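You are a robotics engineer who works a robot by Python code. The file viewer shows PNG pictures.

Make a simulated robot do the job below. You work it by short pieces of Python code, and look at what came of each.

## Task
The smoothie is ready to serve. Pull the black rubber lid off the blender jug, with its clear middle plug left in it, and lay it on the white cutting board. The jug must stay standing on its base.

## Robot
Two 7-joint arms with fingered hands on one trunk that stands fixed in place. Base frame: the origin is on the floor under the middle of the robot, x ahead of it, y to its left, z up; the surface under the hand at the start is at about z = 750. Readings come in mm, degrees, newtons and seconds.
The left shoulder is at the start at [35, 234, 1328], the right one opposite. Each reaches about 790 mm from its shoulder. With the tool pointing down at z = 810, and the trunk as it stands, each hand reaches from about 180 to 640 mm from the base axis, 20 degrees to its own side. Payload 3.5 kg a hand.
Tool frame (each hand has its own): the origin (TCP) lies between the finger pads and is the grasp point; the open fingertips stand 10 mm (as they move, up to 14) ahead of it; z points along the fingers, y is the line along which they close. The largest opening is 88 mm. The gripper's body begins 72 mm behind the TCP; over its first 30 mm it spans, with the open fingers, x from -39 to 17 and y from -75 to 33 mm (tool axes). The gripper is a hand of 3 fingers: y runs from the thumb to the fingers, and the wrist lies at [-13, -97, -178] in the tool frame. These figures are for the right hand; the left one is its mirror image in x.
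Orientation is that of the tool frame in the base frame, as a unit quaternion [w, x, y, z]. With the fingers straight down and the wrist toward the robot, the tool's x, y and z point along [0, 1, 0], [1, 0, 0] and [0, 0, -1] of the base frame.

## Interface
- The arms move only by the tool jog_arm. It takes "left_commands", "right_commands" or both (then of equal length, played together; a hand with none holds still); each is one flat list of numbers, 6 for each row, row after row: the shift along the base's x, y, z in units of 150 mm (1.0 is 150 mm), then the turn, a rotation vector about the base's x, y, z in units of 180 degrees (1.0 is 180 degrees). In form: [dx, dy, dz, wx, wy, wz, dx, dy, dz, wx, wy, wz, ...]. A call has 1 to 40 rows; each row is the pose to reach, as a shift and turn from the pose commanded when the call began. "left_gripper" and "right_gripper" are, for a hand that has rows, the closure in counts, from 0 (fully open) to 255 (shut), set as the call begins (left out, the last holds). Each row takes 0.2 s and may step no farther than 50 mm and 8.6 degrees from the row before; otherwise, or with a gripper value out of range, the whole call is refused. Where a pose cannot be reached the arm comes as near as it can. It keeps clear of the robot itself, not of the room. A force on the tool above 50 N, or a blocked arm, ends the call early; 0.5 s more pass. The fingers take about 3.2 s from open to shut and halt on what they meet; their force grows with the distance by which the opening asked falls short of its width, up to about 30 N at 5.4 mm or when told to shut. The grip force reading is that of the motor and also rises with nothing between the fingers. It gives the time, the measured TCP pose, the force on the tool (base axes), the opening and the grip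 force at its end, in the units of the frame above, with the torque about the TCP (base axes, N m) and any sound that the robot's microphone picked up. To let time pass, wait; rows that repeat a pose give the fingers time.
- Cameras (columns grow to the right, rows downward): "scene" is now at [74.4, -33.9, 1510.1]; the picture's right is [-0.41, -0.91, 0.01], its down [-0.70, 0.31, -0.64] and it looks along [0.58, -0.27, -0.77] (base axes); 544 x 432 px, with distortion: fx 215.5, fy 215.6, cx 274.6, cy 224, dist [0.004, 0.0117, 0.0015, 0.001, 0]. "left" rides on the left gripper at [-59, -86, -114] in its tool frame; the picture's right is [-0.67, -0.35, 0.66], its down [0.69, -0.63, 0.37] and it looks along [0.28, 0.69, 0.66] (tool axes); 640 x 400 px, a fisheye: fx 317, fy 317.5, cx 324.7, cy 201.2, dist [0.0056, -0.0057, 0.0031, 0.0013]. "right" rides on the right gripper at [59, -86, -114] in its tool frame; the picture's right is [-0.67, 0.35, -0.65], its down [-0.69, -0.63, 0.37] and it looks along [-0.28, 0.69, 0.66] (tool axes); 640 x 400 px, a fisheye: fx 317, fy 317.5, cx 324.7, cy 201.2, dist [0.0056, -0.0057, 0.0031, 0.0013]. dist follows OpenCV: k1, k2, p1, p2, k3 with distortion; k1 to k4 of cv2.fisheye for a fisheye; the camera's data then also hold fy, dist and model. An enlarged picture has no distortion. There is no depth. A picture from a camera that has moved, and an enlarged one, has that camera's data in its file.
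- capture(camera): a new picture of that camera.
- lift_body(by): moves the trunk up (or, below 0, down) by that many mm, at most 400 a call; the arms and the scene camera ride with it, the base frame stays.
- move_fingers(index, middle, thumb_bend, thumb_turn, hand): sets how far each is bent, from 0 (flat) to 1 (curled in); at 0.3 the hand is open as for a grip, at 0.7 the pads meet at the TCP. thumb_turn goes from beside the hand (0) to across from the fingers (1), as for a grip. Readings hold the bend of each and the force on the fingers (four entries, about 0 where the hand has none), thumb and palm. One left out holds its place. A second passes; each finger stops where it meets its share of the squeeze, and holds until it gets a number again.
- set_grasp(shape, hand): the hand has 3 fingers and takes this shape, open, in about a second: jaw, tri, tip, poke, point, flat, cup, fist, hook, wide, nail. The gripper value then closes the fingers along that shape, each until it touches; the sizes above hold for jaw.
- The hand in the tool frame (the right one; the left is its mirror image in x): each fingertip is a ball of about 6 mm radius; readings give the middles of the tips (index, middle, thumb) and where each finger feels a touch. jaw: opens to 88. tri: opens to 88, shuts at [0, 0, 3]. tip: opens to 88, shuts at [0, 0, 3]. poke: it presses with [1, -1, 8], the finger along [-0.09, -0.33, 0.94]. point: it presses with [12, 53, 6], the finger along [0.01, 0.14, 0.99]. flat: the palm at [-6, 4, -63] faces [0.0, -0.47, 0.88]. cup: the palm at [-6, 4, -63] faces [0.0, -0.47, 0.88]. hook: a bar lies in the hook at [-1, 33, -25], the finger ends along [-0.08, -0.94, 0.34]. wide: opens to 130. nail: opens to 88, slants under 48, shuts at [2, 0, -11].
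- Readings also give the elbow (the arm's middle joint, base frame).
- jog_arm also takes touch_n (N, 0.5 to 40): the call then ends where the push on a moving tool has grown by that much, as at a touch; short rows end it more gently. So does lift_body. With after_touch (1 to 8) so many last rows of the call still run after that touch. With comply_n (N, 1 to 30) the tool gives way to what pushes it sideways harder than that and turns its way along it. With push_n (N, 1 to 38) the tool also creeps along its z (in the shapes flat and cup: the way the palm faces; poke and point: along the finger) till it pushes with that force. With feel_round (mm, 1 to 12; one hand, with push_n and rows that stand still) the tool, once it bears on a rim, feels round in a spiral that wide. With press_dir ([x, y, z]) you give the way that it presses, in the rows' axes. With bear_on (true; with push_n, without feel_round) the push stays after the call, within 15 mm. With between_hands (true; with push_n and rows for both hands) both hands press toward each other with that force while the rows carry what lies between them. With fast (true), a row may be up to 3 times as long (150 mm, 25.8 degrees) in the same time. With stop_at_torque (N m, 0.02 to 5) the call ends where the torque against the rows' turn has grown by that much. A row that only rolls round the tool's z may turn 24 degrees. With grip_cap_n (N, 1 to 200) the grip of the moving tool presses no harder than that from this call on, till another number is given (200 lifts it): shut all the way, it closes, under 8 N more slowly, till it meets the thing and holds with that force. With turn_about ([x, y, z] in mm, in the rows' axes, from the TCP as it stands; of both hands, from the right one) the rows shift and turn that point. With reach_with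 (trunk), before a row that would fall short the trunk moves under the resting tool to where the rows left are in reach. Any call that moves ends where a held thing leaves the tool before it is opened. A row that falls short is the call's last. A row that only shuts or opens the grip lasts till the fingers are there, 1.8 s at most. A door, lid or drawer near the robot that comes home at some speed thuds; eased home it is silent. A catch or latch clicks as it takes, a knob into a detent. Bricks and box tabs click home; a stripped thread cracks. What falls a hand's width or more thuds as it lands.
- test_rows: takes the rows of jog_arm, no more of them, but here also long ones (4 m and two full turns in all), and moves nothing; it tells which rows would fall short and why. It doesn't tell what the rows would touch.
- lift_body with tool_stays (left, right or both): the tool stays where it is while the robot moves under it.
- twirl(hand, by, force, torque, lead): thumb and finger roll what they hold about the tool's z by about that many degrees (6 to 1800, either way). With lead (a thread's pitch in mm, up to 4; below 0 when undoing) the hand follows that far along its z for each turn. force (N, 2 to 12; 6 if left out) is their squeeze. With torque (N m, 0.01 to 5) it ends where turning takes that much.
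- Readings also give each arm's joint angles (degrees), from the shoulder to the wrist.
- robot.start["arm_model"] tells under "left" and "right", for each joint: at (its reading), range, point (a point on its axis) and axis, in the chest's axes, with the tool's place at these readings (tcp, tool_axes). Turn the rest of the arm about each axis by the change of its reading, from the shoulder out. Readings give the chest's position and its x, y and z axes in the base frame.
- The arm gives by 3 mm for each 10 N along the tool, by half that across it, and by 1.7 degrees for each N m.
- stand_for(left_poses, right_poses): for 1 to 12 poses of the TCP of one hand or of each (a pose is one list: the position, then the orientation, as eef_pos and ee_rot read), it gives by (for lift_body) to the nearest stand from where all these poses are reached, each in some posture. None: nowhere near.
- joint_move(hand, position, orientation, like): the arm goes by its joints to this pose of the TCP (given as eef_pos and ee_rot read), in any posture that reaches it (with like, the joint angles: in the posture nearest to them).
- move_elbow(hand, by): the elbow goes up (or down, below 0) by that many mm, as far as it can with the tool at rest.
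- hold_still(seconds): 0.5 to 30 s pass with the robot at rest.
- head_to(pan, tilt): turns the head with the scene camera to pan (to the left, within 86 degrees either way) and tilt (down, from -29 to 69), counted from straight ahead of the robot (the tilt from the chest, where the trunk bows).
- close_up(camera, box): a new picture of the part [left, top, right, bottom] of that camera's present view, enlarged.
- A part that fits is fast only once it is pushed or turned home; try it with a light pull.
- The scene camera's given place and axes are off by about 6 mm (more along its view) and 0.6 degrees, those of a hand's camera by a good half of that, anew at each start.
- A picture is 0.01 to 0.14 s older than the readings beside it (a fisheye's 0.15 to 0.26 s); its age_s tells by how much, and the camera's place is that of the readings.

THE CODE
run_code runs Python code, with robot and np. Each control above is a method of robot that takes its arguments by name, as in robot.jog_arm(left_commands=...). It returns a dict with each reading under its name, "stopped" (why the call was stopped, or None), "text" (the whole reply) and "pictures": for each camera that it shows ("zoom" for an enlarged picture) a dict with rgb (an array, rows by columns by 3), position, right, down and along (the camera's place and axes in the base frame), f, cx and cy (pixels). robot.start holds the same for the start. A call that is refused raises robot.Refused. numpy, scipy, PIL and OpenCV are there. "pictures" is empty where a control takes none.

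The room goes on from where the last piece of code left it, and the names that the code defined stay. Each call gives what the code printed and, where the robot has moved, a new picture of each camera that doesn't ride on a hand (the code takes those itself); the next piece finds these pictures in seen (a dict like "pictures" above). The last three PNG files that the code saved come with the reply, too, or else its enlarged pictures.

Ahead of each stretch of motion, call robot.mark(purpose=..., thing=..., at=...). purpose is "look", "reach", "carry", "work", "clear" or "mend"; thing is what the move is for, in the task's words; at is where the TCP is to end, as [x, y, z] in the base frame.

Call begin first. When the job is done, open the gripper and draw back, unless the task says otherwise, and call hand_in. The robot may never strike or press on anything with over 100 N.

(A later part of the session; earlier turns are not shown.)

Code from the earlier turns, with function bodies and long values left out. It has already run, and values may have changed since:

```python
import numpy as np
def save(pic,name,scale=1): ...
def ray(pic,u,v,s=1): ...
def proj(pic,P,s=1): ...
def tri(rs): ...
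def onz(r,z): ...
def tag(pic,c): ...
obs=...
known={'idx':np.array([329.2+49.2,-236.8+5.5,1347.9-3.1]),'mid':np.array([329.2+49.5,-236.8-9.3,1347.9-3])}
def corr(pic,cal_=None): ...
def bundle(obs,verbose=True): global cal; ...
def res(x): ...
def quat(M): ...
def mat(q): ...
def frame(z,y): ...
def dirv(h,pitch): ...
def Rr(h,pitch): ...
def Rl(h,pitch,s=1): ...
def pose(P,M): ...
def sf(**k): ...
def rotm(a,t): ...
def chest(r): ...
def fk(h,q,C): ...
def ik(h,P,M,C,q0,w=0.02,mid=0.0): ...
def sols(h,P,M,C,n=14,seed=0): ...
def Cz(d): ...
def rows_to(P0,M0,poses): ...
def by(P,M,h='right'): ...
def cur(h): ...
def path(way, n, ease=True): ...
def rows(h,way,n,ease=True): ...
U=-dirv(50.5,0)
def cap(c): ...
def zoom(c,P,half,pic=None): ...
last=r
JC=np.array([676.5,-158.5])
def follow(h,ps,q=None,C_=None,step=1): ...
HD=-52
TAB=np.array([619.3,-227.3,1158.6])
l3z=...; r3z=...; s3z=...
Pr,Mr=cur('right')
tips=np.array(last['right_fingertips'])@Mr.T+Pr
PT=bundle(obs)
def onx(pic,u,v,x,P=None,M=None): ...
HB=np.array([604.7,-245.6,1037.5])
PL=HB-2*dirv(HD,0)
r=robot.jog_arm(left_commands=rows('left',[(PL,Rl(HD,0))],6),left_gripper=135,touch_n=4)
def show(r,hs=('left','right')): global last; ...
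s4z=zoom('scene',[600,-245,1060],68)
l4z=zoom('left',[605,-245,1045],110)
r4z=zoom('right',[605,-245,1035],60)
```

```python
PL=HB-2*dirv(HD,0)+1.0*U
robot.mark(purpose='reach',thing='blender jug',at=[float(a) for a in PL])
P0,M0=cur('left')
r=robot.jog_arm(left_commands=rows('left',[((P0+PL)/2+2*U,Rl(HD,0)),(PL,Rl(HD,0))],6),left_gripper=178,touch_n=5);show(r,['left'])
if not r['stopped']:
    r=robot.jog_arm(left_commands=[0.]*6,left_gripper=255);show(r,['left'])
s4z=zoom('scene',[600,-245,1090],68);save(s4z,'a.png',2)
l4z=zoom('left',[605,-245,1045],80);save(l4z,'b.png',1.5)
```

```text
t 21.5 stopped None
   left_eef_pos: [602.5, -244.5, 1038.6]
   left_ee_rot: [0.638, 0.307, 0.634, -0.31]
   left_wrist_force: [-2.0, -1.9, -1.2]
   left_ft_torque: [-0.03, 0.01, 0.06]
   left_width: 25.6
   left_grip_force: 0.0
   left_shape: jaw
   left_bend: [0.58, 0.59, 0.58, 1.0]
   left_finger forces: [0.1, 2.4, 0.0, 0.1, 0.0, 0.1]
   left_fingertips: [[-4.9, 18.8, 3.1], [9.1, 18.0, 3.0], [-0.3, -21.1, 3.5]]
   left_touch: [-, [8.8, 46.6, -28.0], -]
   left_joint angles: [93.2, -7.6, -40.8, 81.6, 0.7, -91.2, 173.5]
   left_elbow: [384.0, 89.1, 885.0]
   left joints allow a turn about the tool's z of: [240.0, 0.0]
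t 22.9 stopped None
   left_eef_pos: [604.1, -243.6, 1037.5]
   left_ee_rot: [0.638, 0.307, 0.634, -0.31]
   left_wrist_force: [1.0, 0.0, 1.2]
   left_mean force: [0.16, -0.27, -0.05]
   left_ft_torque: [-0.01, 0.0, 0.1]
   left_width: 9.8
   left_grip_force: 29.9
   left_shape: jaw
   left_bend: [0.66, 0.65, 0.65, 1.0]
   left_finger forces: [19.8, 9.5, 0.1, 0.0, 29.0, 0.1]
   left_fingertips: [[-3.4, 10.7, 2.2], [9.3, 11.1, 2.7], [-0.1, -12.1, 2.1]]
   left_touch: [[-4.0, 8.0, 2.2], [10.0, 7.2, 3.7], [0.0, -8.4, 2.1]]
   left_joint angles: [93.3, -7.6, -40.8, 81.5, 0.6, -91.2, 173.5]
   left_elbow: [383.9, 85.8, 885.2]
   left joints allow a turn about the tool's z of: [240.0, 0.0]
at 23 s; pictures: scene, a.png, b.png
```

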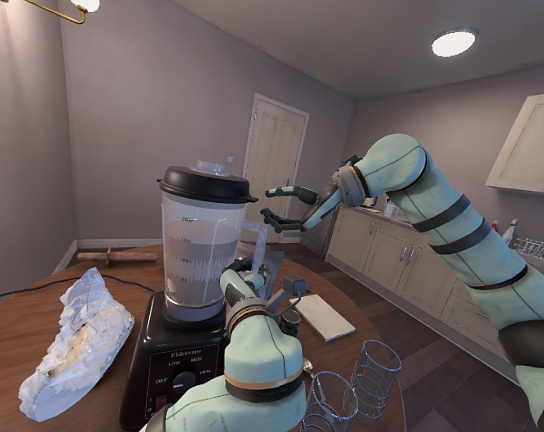

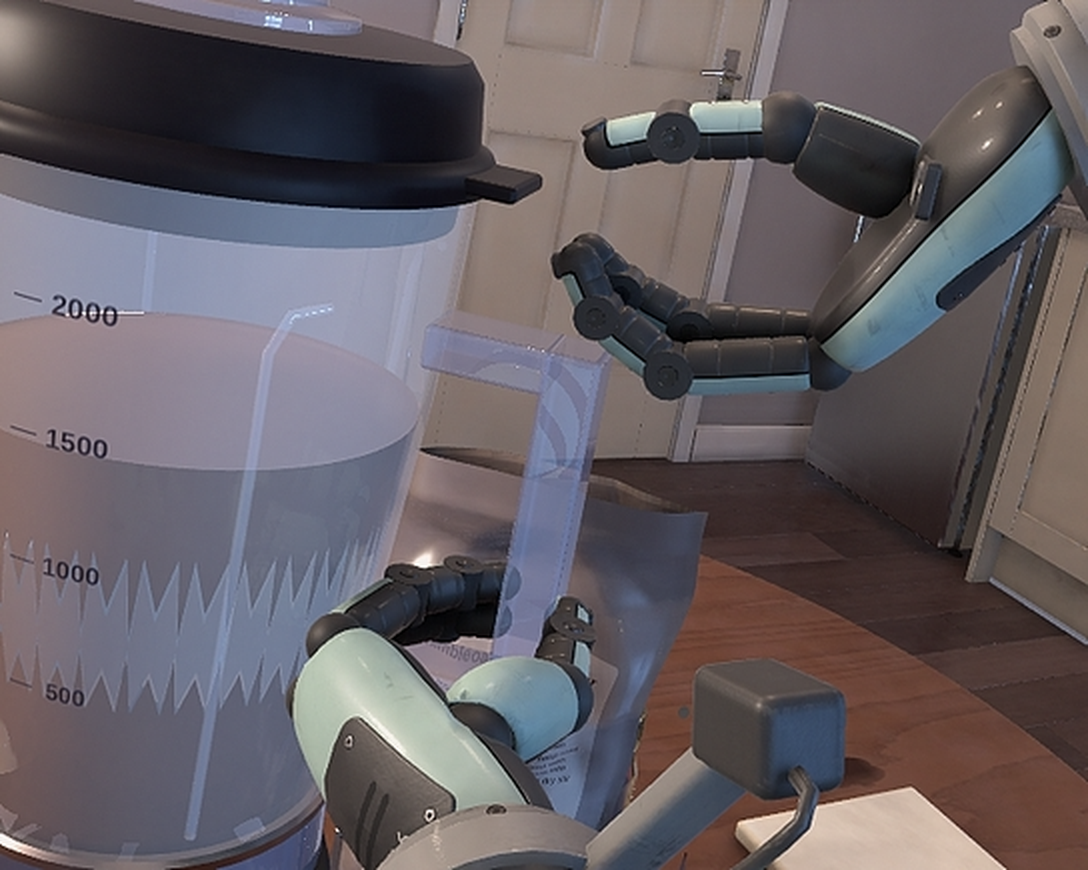

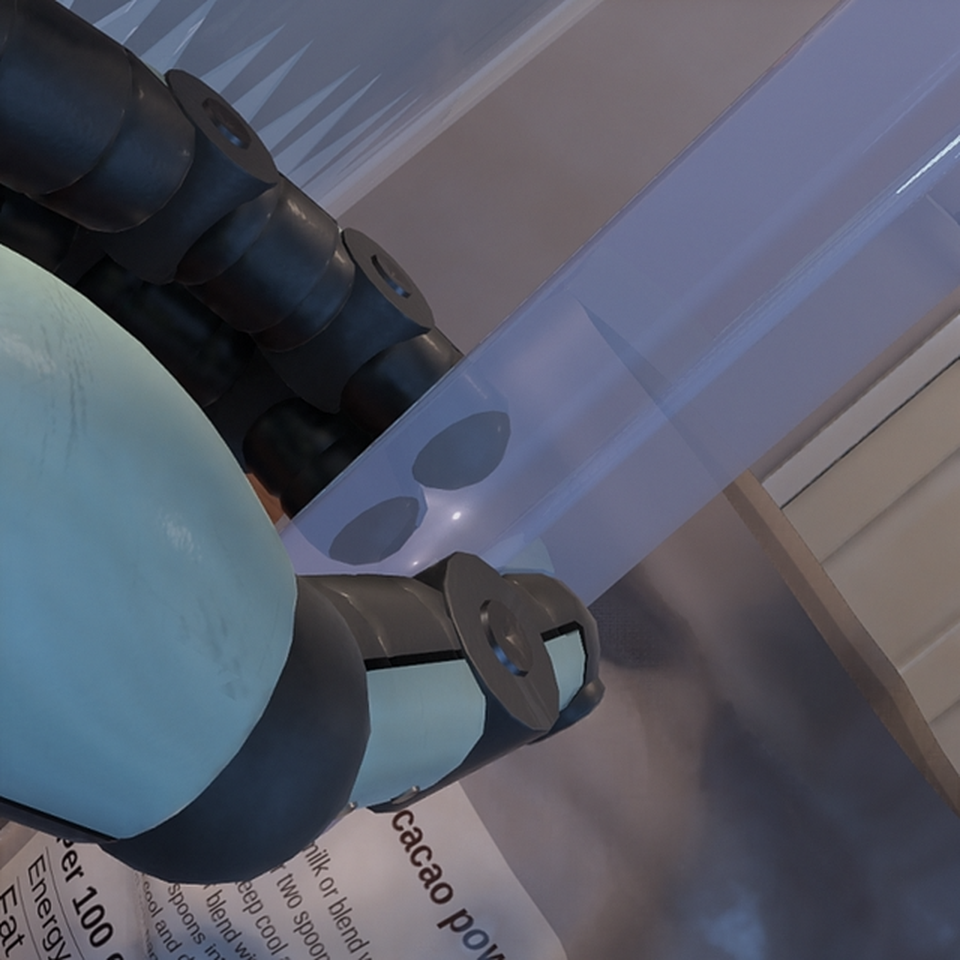

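```python
Pr,Mr=cur('right');print(Pr)
MG=Rr(50.5,5)
PG=np.array([605.4,-244.9,1159.9])-27.5*U
robot.mark(purpose='reach',thing='black rubber lid',at=[float(a) for a in PG])
P1=PG+18*U+[0,0,1.5];P2=PG+[0,0,1.0]
ps=path([(Pr,Mr),(P1,MG)],3,ease=False)+[(P2+d*U,MG) for d in (13,8.5,5,2.8,1.2,0)]
r=robot.jog_arm(right_commands=rows_to(Pr,Mr,ps),right_gripper=214,touch_n=3);show(r,['right'])
s5z=zoom('scene',TAB,26);save(s5z,'a.png',2)
l5z=zoom('left',TAB,50);save(l5z,'b.png',2)
r5z=zoom('right',TAB,55);save(r5z,'c.png',2)
```

```text
[ 605.6 -245.2 1159.6]
t 24.9 stopped None
   right_eef_pos: [620.5, -223.6, 1162.0]
   right_ee_rot: [-0.637, 0.693, -0.249, 0.227]
   right_wrist_force: [0.5, 0.2, -0.2]
   right_ft_torque: [-0.02, -0.01, -0.01]
   right_width: 12.7
   right_grip_force: 0.1
   right_shape: jaw
   right_bend: [0.64, 0.63, 0.64, 1.0]
   right_finger forces: [0.2, 0.1, 0.1, 0.0, 0.0, 0.1]
   right_fingertips: [[4.7, 13.4, 2.8], [-8.8, 12.7, 4.1], [-0.4, -12.3, 3.3]]
   right_joint angles: [114.7, 82.2, -46.8, 85.8, -94.6, 97.3, -38.4]
   right_elbow: [316.3, -462.7, 1094.2]
   right joints allow a turn about the tool's z of: [300.0, -110.0]
at 25 s; pictures: scene, a.png, b.png, c.png
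```

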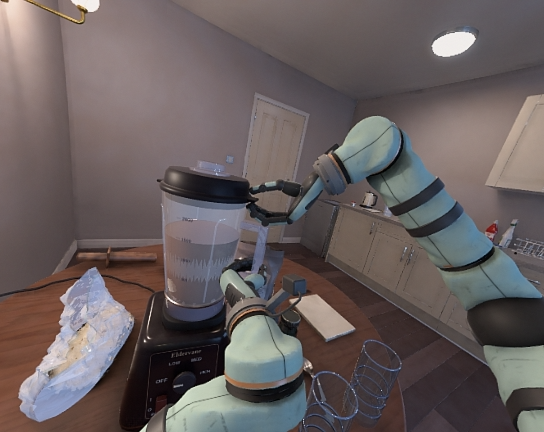

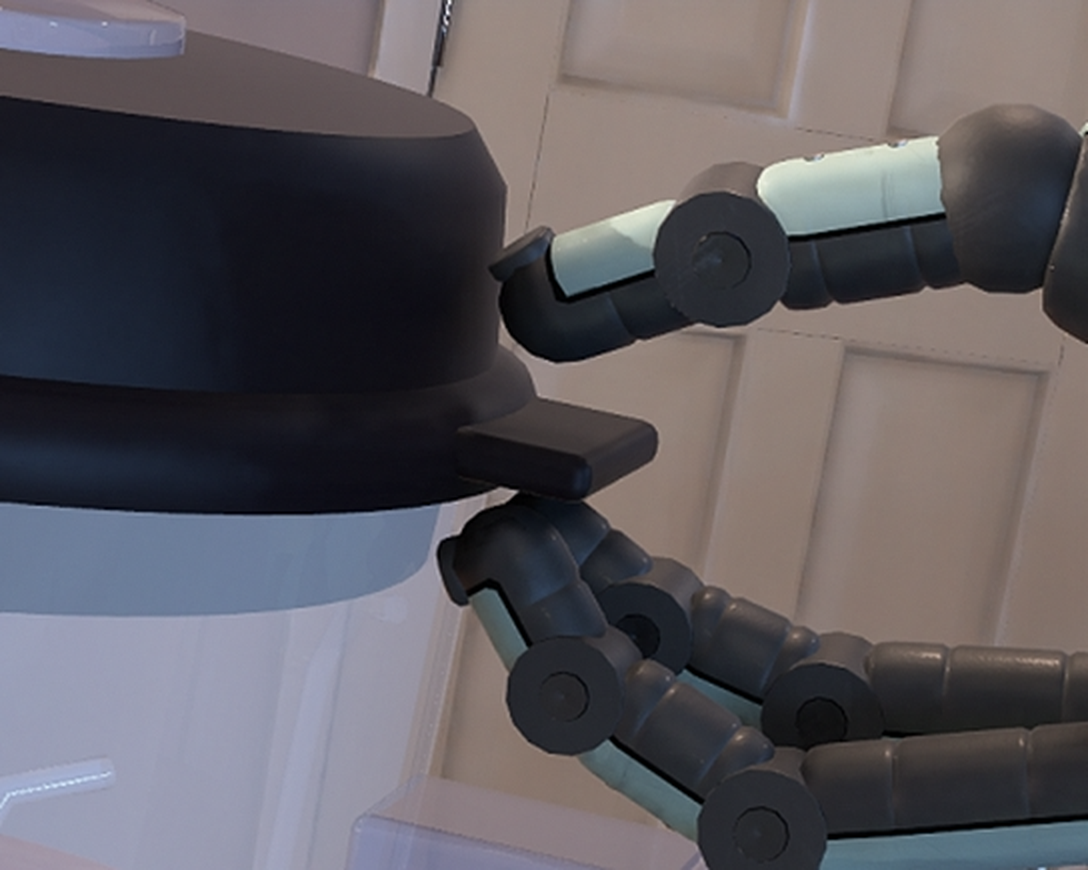

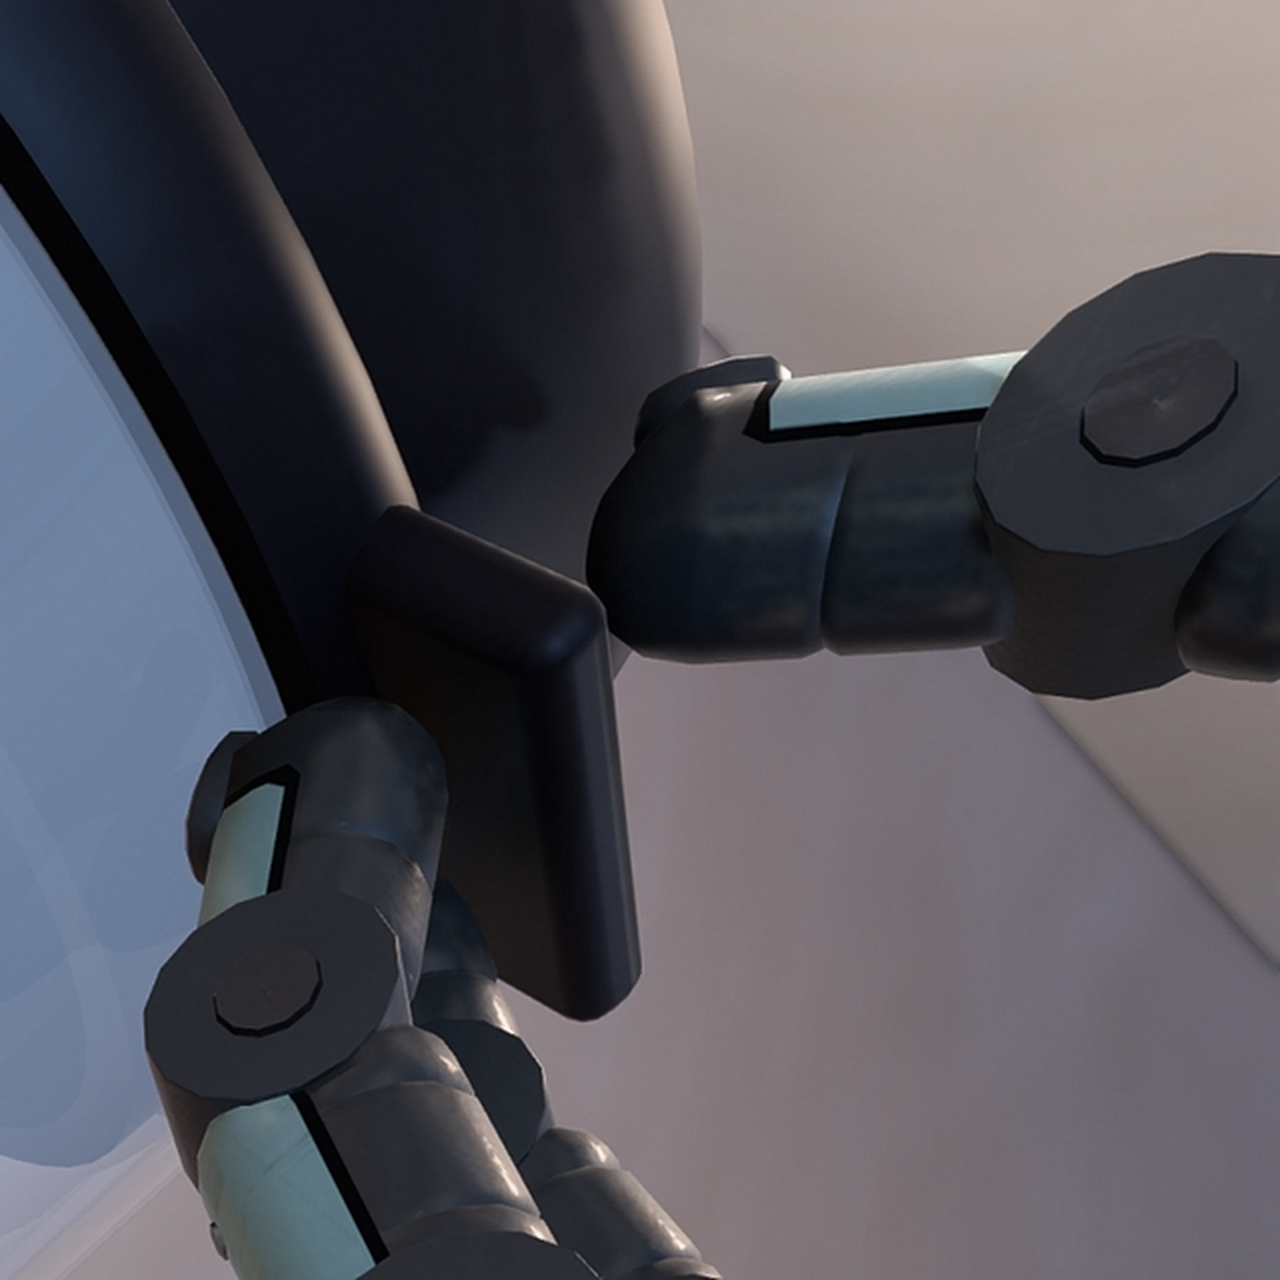

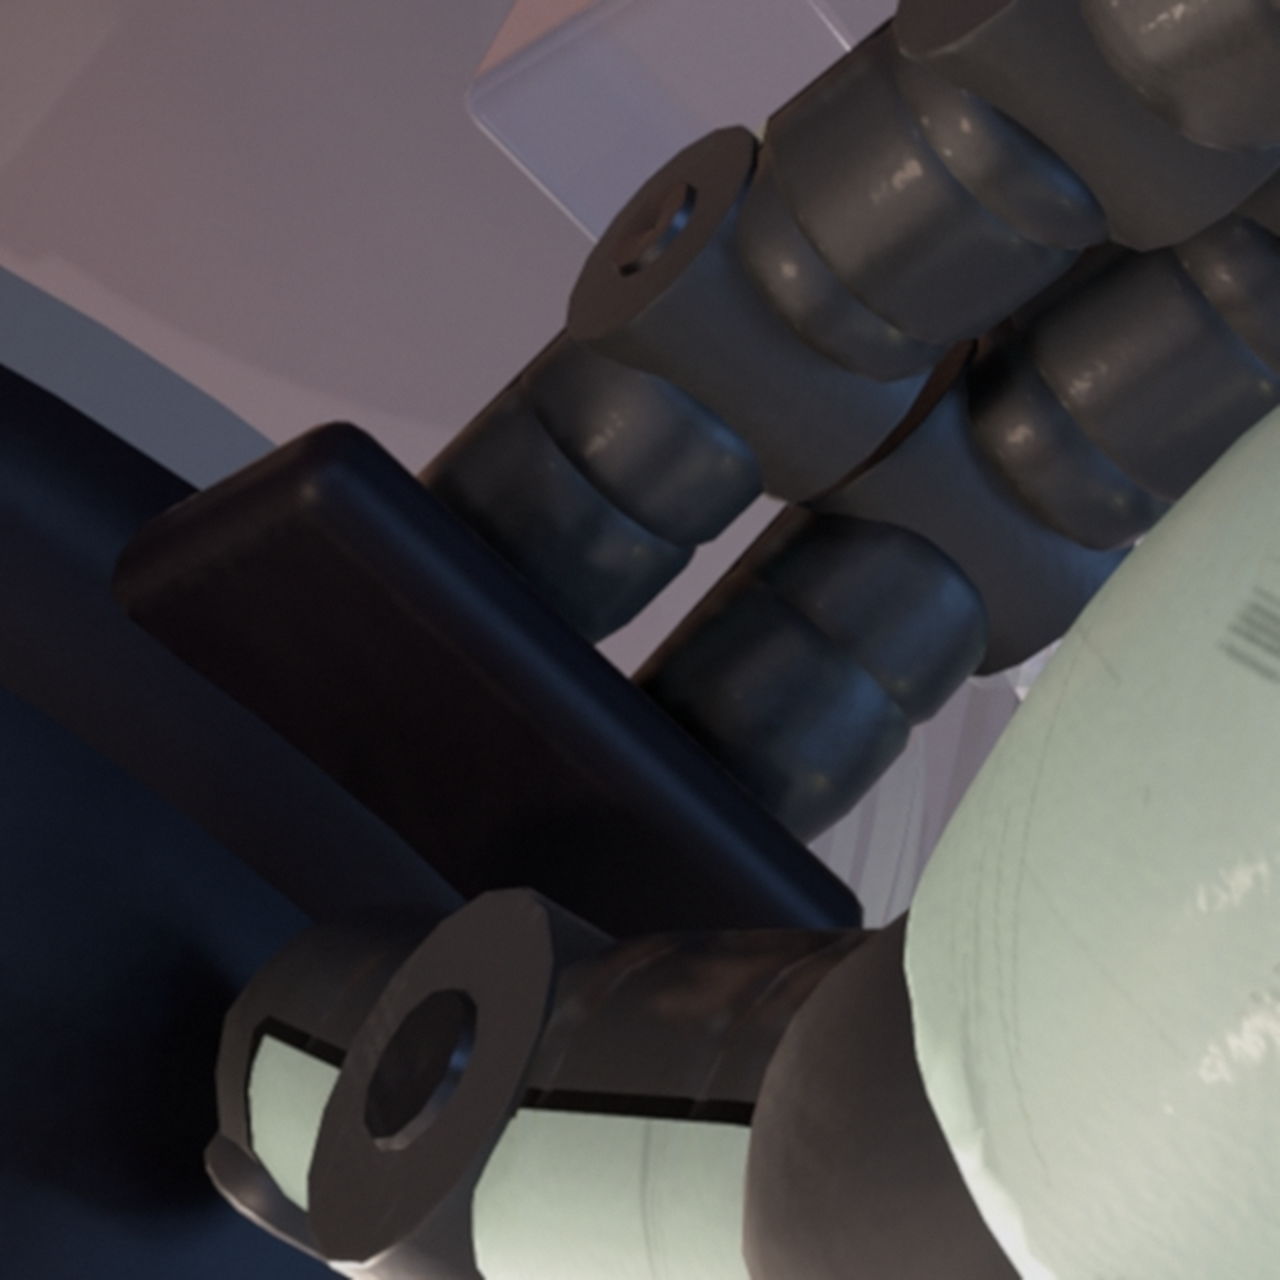

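```python
Pr,Mr=cur('right')
def T(ob,P=None,M=None):
    P=Pr if P is None else P;M=Mr if M is None else M
    X,e=tri([ray(corr(q),u,v,2) for q,u,v in ob]);return X,((X-P)@M).round(1),e
print('far top',T([(s5z,655,424),(r5z,310,492)]))
print('far bot',T([(s5z,654,458),(r5z,345,422),(l5z,590,1020)]))
print('near top',T([(s5z,584,460),(l5z,597,598)]))
print('near bot',T([(s5z,579,500),(l5z,540,665),(r5z,860,905)]))
print('thumb',T([(s5z,557,304),(l5z,710,545)]))
print('mid',T([(s5z,512,560),(l5z,345,798)]))
```

```text
far top (array([ 632.7, -238.4, 1161.9]), array([18.8,  0.4, -3.7]), [0.6, 0.6])
far bot (array([ 632.9, -239.1, 1157.9]), array([19.4,  4.4, -3.8]), [0.5, 1.0, 0.6])
near top (array([ 608.7, -218.8, 1161.3]), array([-12.2,   1.1,  -3.7]), [0.0, 0.0])
near bot (array([ 608.6, -218.7, 1157.8]), array([-12.3,   4.5,  -3.4]), [0.6, 0.4, 0.9])
thumb (array([ 626.2, -222.4, 1174.4]), array([  3.6, -12.8,   3.5]), [0.8, 0.8])
mid (array([ 615.5, -216.7, 1149.3]), array([-8.2, 12.5,  3.2]), [0.7, 0.7])
at 25 s; pictures: none, as the robot has not moved
```

```python
d=3.2*Mr[:,0]+np.array([0,0,-1.8])-0.7*U
robot.mark(purpose='reach',thing='black rubber lid',at=[float(a) for a in Pr+d])
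r=robot.jog_arm(right_commands=[float(a) for a in d/150]+[0,0,0]);print(r['right_eef_pos'],r['right_wrist_force'])
r=robot.jog_arm(right_commands=[0.]*6,right_gripper=255);show(r)
s6z=zoom('scene',TAB,26);save(s6z,'a.png',2)
l6z=zoom('left',TAB,50);save(l6z,'b.png',2)
```

```text
[624.4, -225.3, 1158.7] [0.3, 0.8, -0.5]
t 26.9 stopped None
   left_eef_pos: [604.1, -243.6, 1037.5]
   left_ee_rot: [0.638, 0.307, 0.634, -0.31]
   left_wrist_force: [0.9, -0.4, -0.4]
   left_mean force: [0.96, -0.86, 0.36]
   left_ft_torque: [0.03, -0.01, 0.08]
   left_width: 9.1
   left_grip_force: 29.9
   left_shape: jaw
   left_bend: [0.66, 0.65, 0.65, 1.0]
   left_finger forces: [19.6, 9.5, 0.0, 0.0, 29.1, 0.0]
   left_fingertips: [[-3.4, 10.7, 2.2], [8.4, 12.7, 3.5], [-0.1, -12.1, 2.1]]
   left_touch: [[-4.1, 8.2, 2.9], [9.3, 7.9, 4.1], [0.3, -8.6, 2.1]]
   left_joint angles: [93.2, -7.6, -40.8, 81.5, 0.6, -91.3, 173.5]
   left_elbow: [384.5, 85.2, 884.6]
   right_eef_pos: [624.4, -225.7, 1158.4]
   right_ee_rot: [-0.635, 0.695, -0.249, 0.226]
   right_wrist_force: [-0.3, -0.9, -0.2]
   right_mean force: [-0.44, -0.33, 0.14]
   right_ft_torque: [-0.12, 0.03, 0.01]
   right_width: 0.3
   right_grip_force: 30.1
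   right_shape: jaw
   right_bend: [0.7, 0.7, 0.7, 1.0]
   right_finger forces: [17.4, 16.5, 0.0, 0.0, 27.8, 0.0]
   right_fingertips: [[5.4, 5.2, 3.3], [-9.8, 6.3, 3.2], [-0.7, -5.8, 1.7]]
   right_touch: [[5.5, 2.0, 2.8], [-10.1, 4.1, 7.8], [-0.4, -3.4, 1.4]]
   right_joint angles: [114.5, 82.0, -47.0, 85.2, -94.7, 97.2, -39.0]
   right_elbow: [313.0, -458.4, 1092.7]
   right joints allow a turn about the tool's z of: [300.0, -110.0]
at 27 s; pictures: scene, a.png, b.png
```

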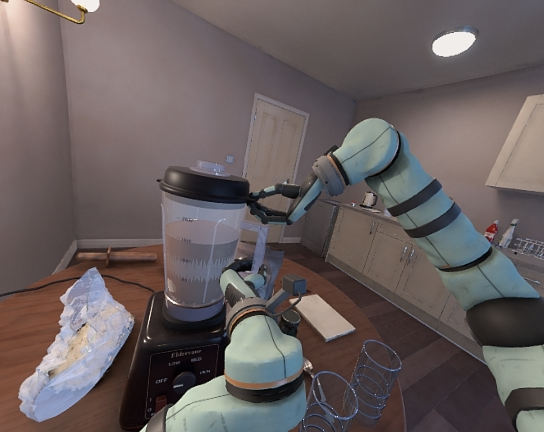

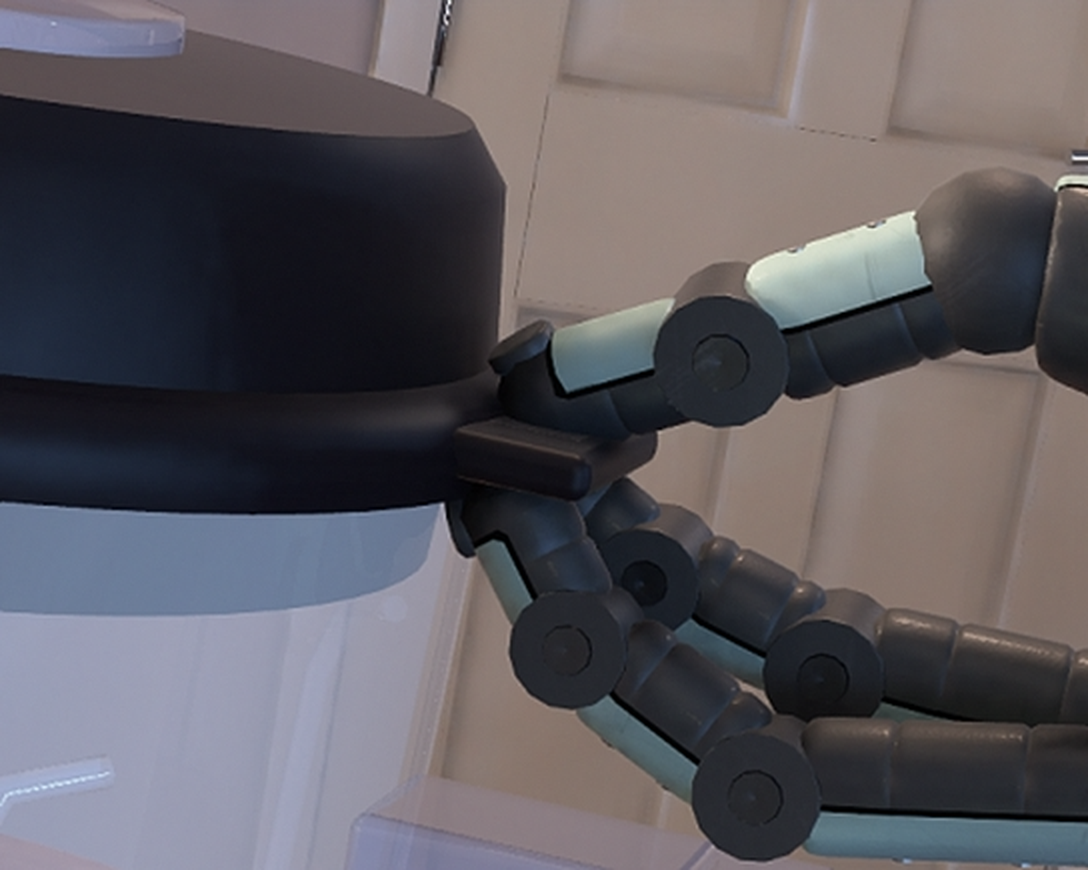

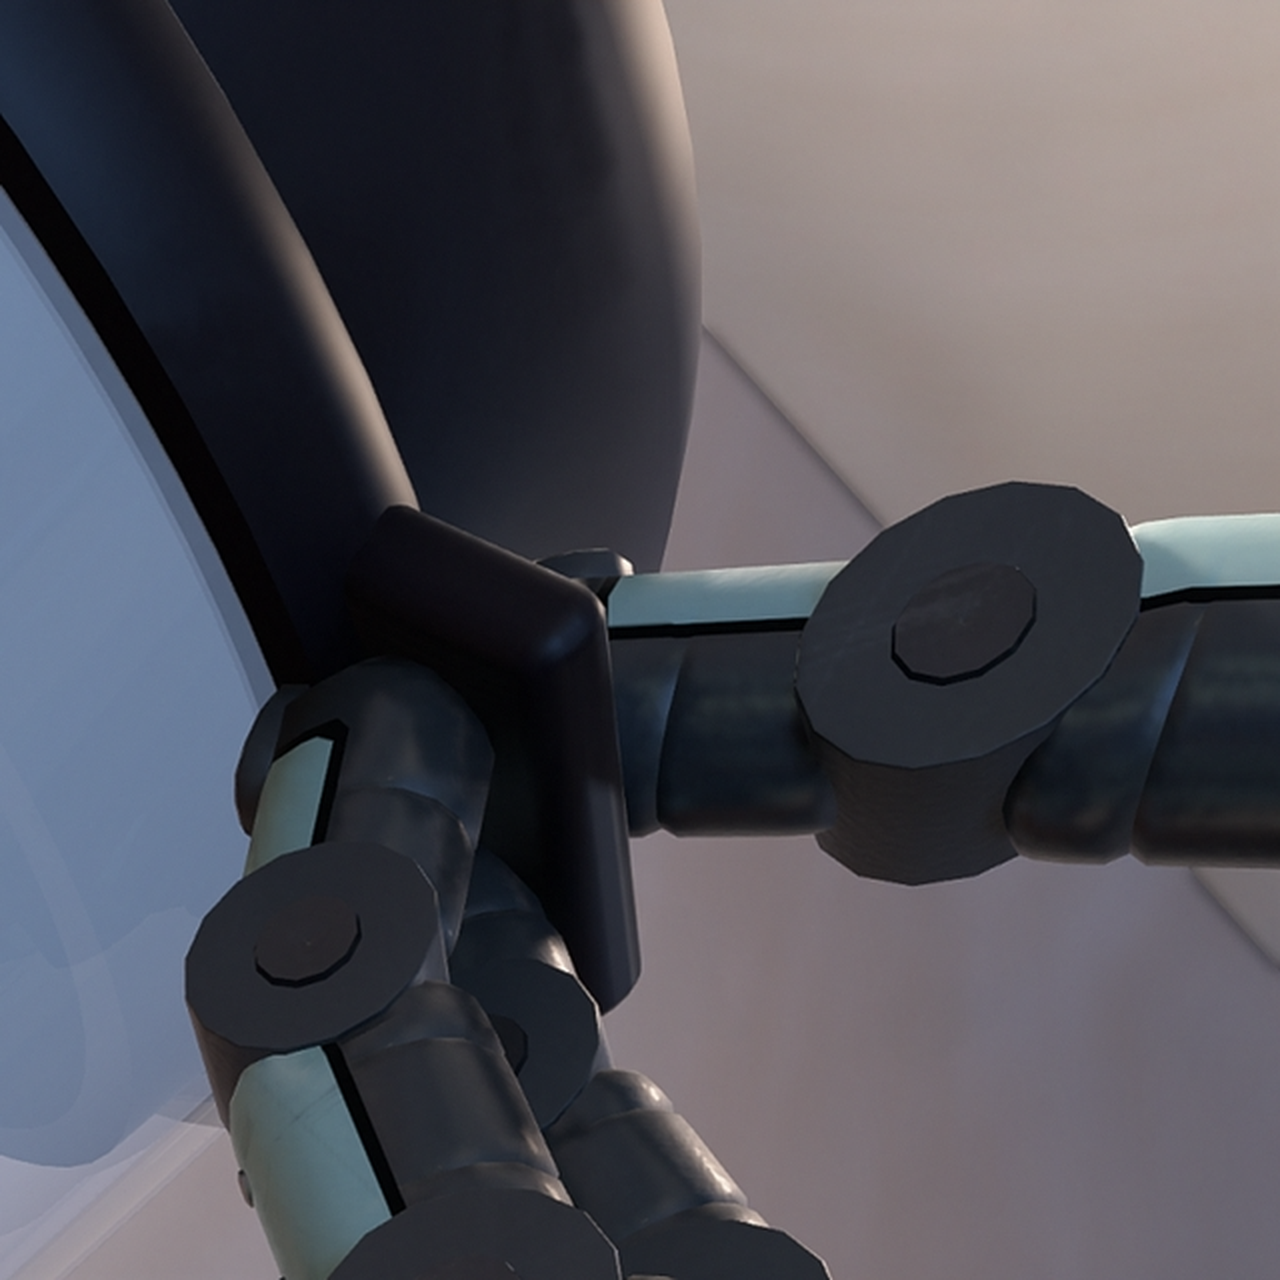

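```python
PG,MG=cur('right')
sref=zoom('scene',[660,-190,1060],100)
robot.mark(purpose='work',thing='black rubber lid',at=[float(a) for a in PG+[0,0,10]])
n=6
rr=[];rl=[]
for i in range(1,n+1):
    rr+=[0,0,10*i/n/150,0,0,0];rl+=[0,0,-1.2*i/n/150,0,0,0]
r=robot.jog_arm(right_commands=rr,left_commands=rl,touch_n=36);show(r)
s7=zoom('scene',[660,-190,1060],100);save(s7,'a.png',2);save(sref,'c.png',2)
s7z=zoom('scene',TAB,26);save(s7z,'b.png',2)
```

```text
t 28.4 stopped None
   left_eef_pos: [604.0, -243.4, 1037.2]
   left_ee_rot: [0.639, 0.307, 0.634, -0.309]
   left_wrist_force: [1.5, -0.2, 2.8]
   left_ft_torque: [0.03, -0.01, 0.13]
   left_width: 9.0
   left_grip_force: 30.4
   left_shape: jaw
   left_bend: [0.66, 0.65, 0.65, 1.0]
   left_finger forces: [19.8, 9.7, 0.1, 0.0, 28.2, 0.0]
   left_fingertips: [[-3.4, 10.7, 2.2], [8.4, 12.7, 3.5], [-0.1, -12.1, 2.1]]
   left_touch: [[-3.6, 8.2, 4.5], [8.9, 8.1, 4.3], [-0.4, -9.6, 2.6]]
   left_joint angles: [93.2, -7.7, -40.8, 81.4, 0.3, -91.2, 173.6]
   left_elbow: [384.5, 85.2, 884.6]
   right_eef_pos: [623.8, -224.2, 1168.4]
   right_ee_rot: [-0.635, 0.695, -0.25, 0.227]
   right_wrist_force: [-1.2, -0.4, -2.1]
   right_ft_torque: [-0.1, 0.1, 0.01]
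   right_width: 0.0
   right_grip_force: 30.2
   right_shape: jaw
   right_bend: [0.7, 0.7, 0.7, 1.0]
   right_finger forces: [20.5, 12.7, 0.0, 0.1, 27.2, 0.0]
   right_fingertips: [[5.6, 5.9, 3.3], [-9.8, 6.3, 3.2], [0.8, -4.5, 2.1]]
   right_touch: [[5.2, 2.6, 4.1], [-9.2, 4.1, 6.9], [0.2, -1.9, 2.4]]
   right_joint angles: [116.5, 81.2, -47.6, 83.4, -95.6, 99.1, -39.8]
   right_elbow: [315.9, -459.0, 1095.9]
   left joints allow a turn about the tool's z of: [240.0, 0.0]
   right joints allow a turn about the tool's z of: [300.0, -110.0]
   heard: pop
at 28 s; pictures: scene, a.png, c.png, b.png
```

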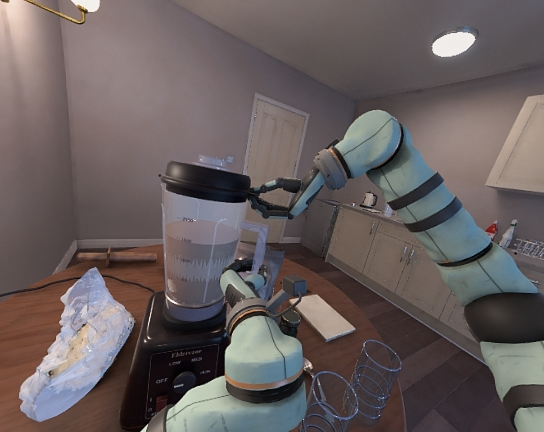

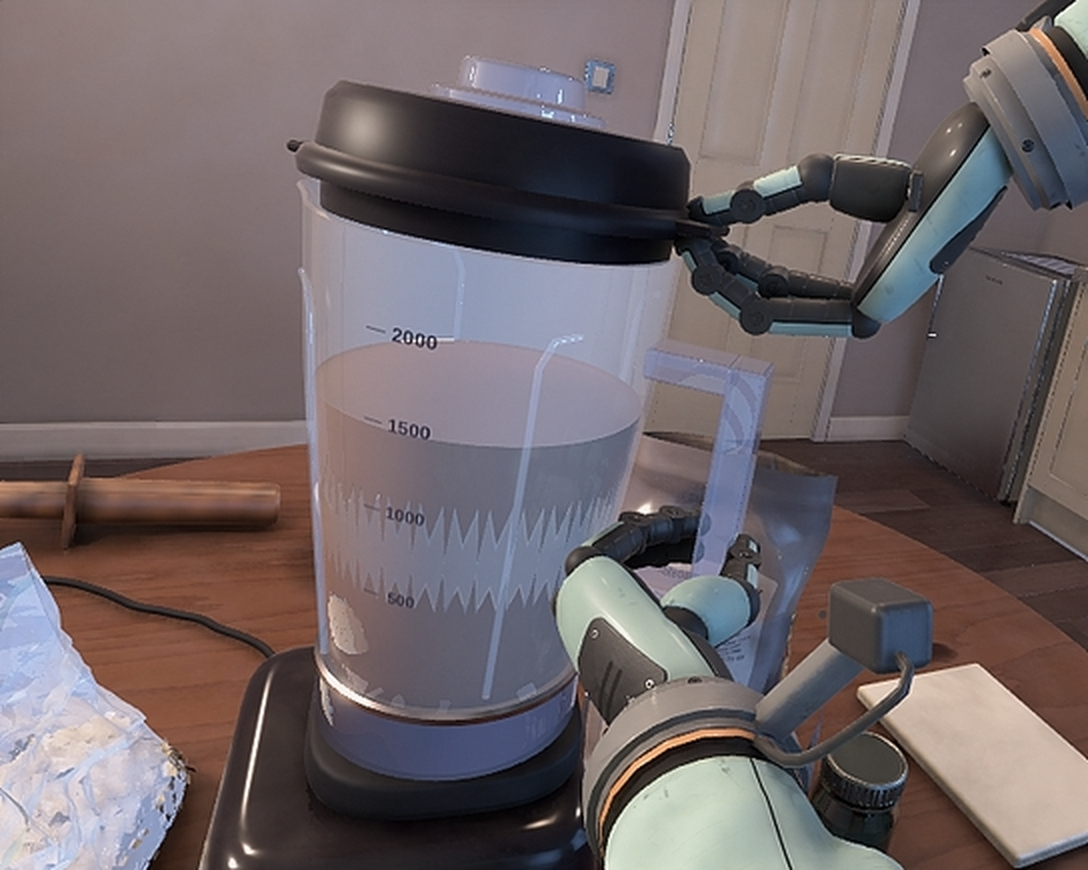

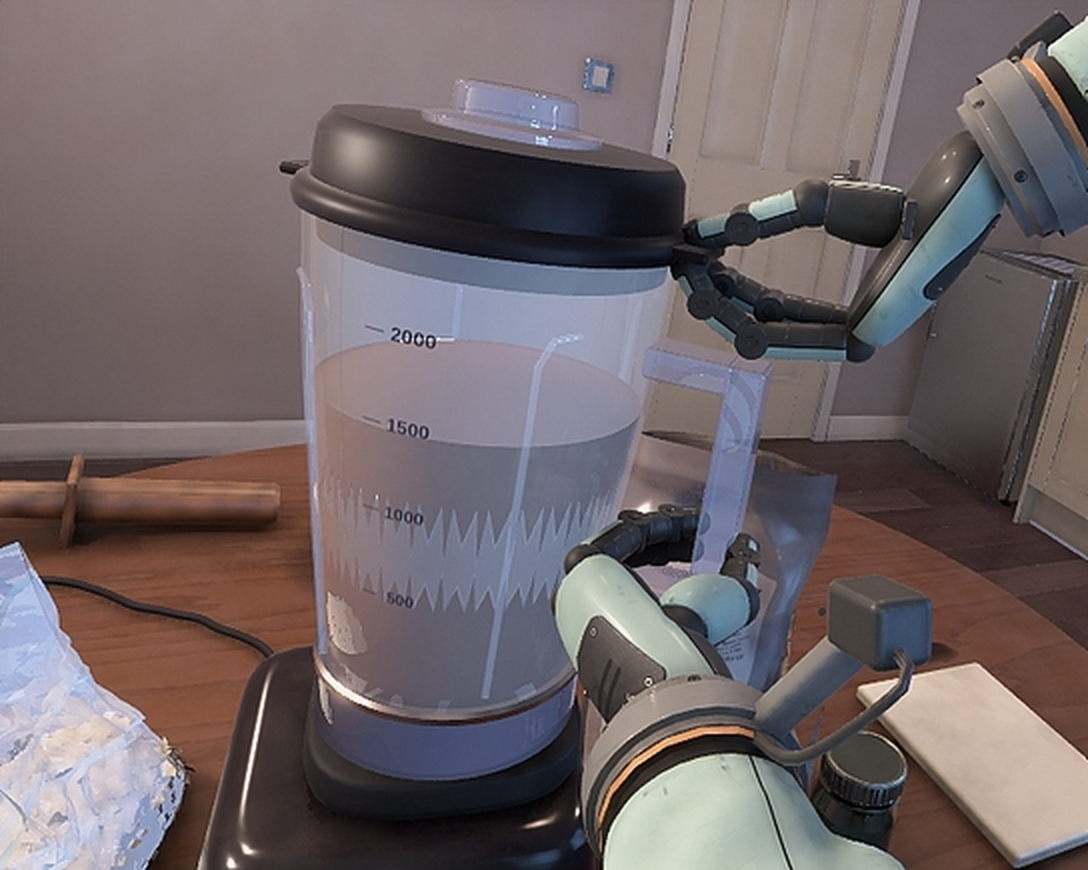

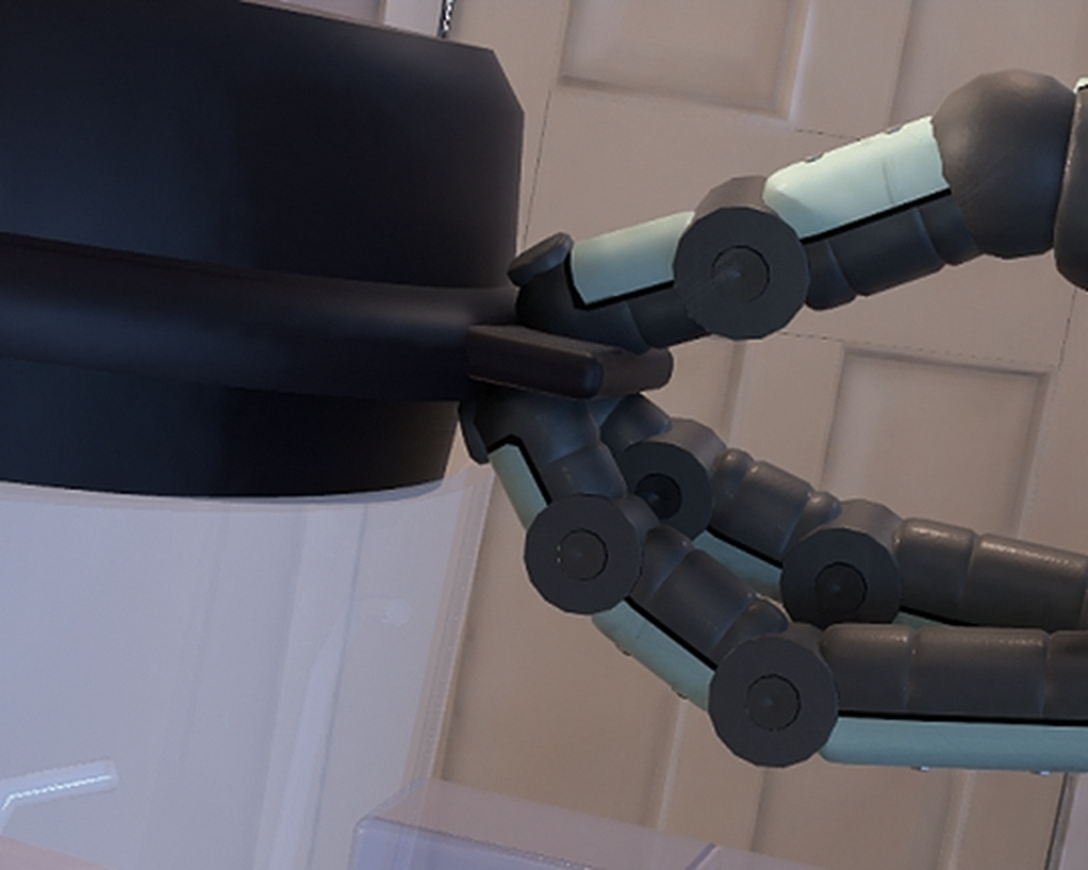

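```python
P0,M0=cur('right')
robot.mark(purpose='work',thing='black rubber lid',at=[float(a) for a in P0+[0,0,30]])
r=robot.jog_arm(right_commands=rows('right',[(P0+[0,0,30],M0)],5));show(r)
s8=zoom('scene',[660,-190,1170],62);save(s8,'a.png',2)
r8=zoom('right',[665,-172,1200],120);save(r8,'b.png',2)
l8=zoom('left',[660,-175,1190],130);save(l8,'c.png',2)
P8,M8=cur('right')
wr=[([615,-400,1180],Rr(32,6)),([612,-570,1080],Rr(14,10)),([616,-618,950],Rr(8,14))]
wl=[(cur('left')[0]-40*dirv(HD,0)+2*U,Rl(HD,0)),([530,-120,1040],Rl(-58,0))]
print(robot.test_rows(right_commands=rows('right',wr,24),left_commands=rows('left',wl,24))['text'])
wr2=wr+[([618,-618,810],Rr(8,17)),([615,-618,779],Rr(8,30))]
print(robot.test_rows(right_commands=rows('right',wr2,36))['text'])
follow('right',path([cur('right')]+wr2,24),step=3)
```

```text
t 29.9 stopped None
   left_eef_pos: [604.0, -243.4, 1037.2]
   left_ee_rot: [0.639, 0.307, 0.634, -0.309]
   left_wrist_force: [1.0, 0.1, 3.9]
   left_ft_torque: [0.02, -0.01, 0.13]
   left_width: 9.0
   left_grip_force: 30.2
   left_shape: jaw
   left_bend: [0.66, 0.65, 0.65, 1.0]
   left_finger forces: [19.7, 9.5, 0.1, 0.1, 28.1, 0.1]
   left_fingertips: [[-3.4, 10.7, 2.2], [8.4, 12.7, 3.5], [-0.1, -12.1, 2.1]]
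   left_touch: [[-4.4, 7.2, 3.9], [9.2, 7.6, 3.6], [-1.1, -9.1, 2.8]]
   left_joint angles: [93.2, -7.7, -40.8, 81.4, 0.3, -91.2, 173.5]
   left_elbow: [384.5, 85.2, 884.6]
   right_eef_pos: [625.7, -225.9, 1199.8]
   right_ee_rot: [-0.636, 0.694, -0.248, 0.229]
   right_wrist_force: [-0.1, -0.7, -1.9]
   right_ft_torque: [-0.12, 0.08, 0.0]
   right_width: 0.0
   right_grip_force: 30.0
   right_shape: jaw
   right_bend: [0.7, 0.7, 0.69, 1.0]
   right_finger forces: [20.4, 11.7, 0.1, 0.0, 27.4, 0.0]
   right_fingertips: [[4.7, 4.6, 3.4], [-8.9, 4.8, 2.7], [0.1, -6.0, 1.8]]
   right_touch: [[4.9, 2.9, 4.2], [-9.1, 2.6, 8.3], [0.0, -2.8, 1.9]]
   right_joint angles: [122.4, 78.6, -49.6, 77.2, -98.1, 104.2, -43.2]
   right_elbow: [322.7, -446.8, 1114.9]
   right joints allow a turn about the tool's z of: [300.0, -120.0]
every row is in reach
left fingertips at the last pose, as now bent (base frame): [[541.0, -118.0, 1044.0], [542.0, -117.0, 1031.0], [521.0, -129.0, 1040.0]]
right fingertips at the last pose, as now bent (base frame): [[617.0, -621.0, 944.0], [615.0, -607.0, 944.0], [618.0, -616.0, 954.0]]
every row is in reach
right fingertips at the last pose, as now bent (base frame): [[615.0, -621.0, 772.0], [613.0, -607.0, 772.0], [618.0, -616.0, 782.0]]
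[ 625. -238. 1200.] [122.  80. -50.  77. -98. 105. -44.] 0.0 elb [ 322. -450. 1110.] offtable 9 wr [ 505. -358. 1312.]
[ 620. -297. 1196.] [121.  86. -50.  77. -99. 106. -45.] 0.0 elb [ 297. -470. 1106.] offtable 39 wr [ 489. -403. 1309.]
[ 616. -380. 1184.] [ 119.   94.  -52.   75. -101.  106.  -47.] 0.0 elb [ 264. -490. 1100.] offtable 76 wr [ 470. -464. 1298.]
[ 613. -479. 1151.] [ 114.  100.  -54.   69. -101.  104.  -52.] 0.0 elb [ 237. -504. 1092.] offtable 106 wr [ 459. -536. 1271.]
[ 612. -568. 1083.] [103. 106. -59.  66. -93.  91. -51.] 0.0 elb [ 211. -515. 1080.] offtable 135 wr [ 455. -595. 1209.]
[ 615. -616.  974.] [ 91. 108. -69.  67. -77.  72. -49.] 0.0 elb [ 201. -521. 1069.] offtable 146 wr [ 465. -627. 1109.]
[ 618. -618.  855.] [ 80. 106. -77.  72. -62.  52. -48.] 0.0 elb [ 209. -524. 1050.] offtable 139 wr [ 473. -626.  997.]
[ 617. -618.  792.] [ 78. 100. -80.  67. -66.  53. -47.] 0.0 elb [ 234. -521. 1029.] offtable 115 wr [ 491. -623.  952.]
[ 615. -618.  779.] [ 82.  96. -82.  63. -74.  62. -46.] 0.0 elb [ 250. -517. 1024.] offtable 98 wr [ 509. -620.  952.]
at 30 s; pictures: scene, a.png, b.png, c.png
```

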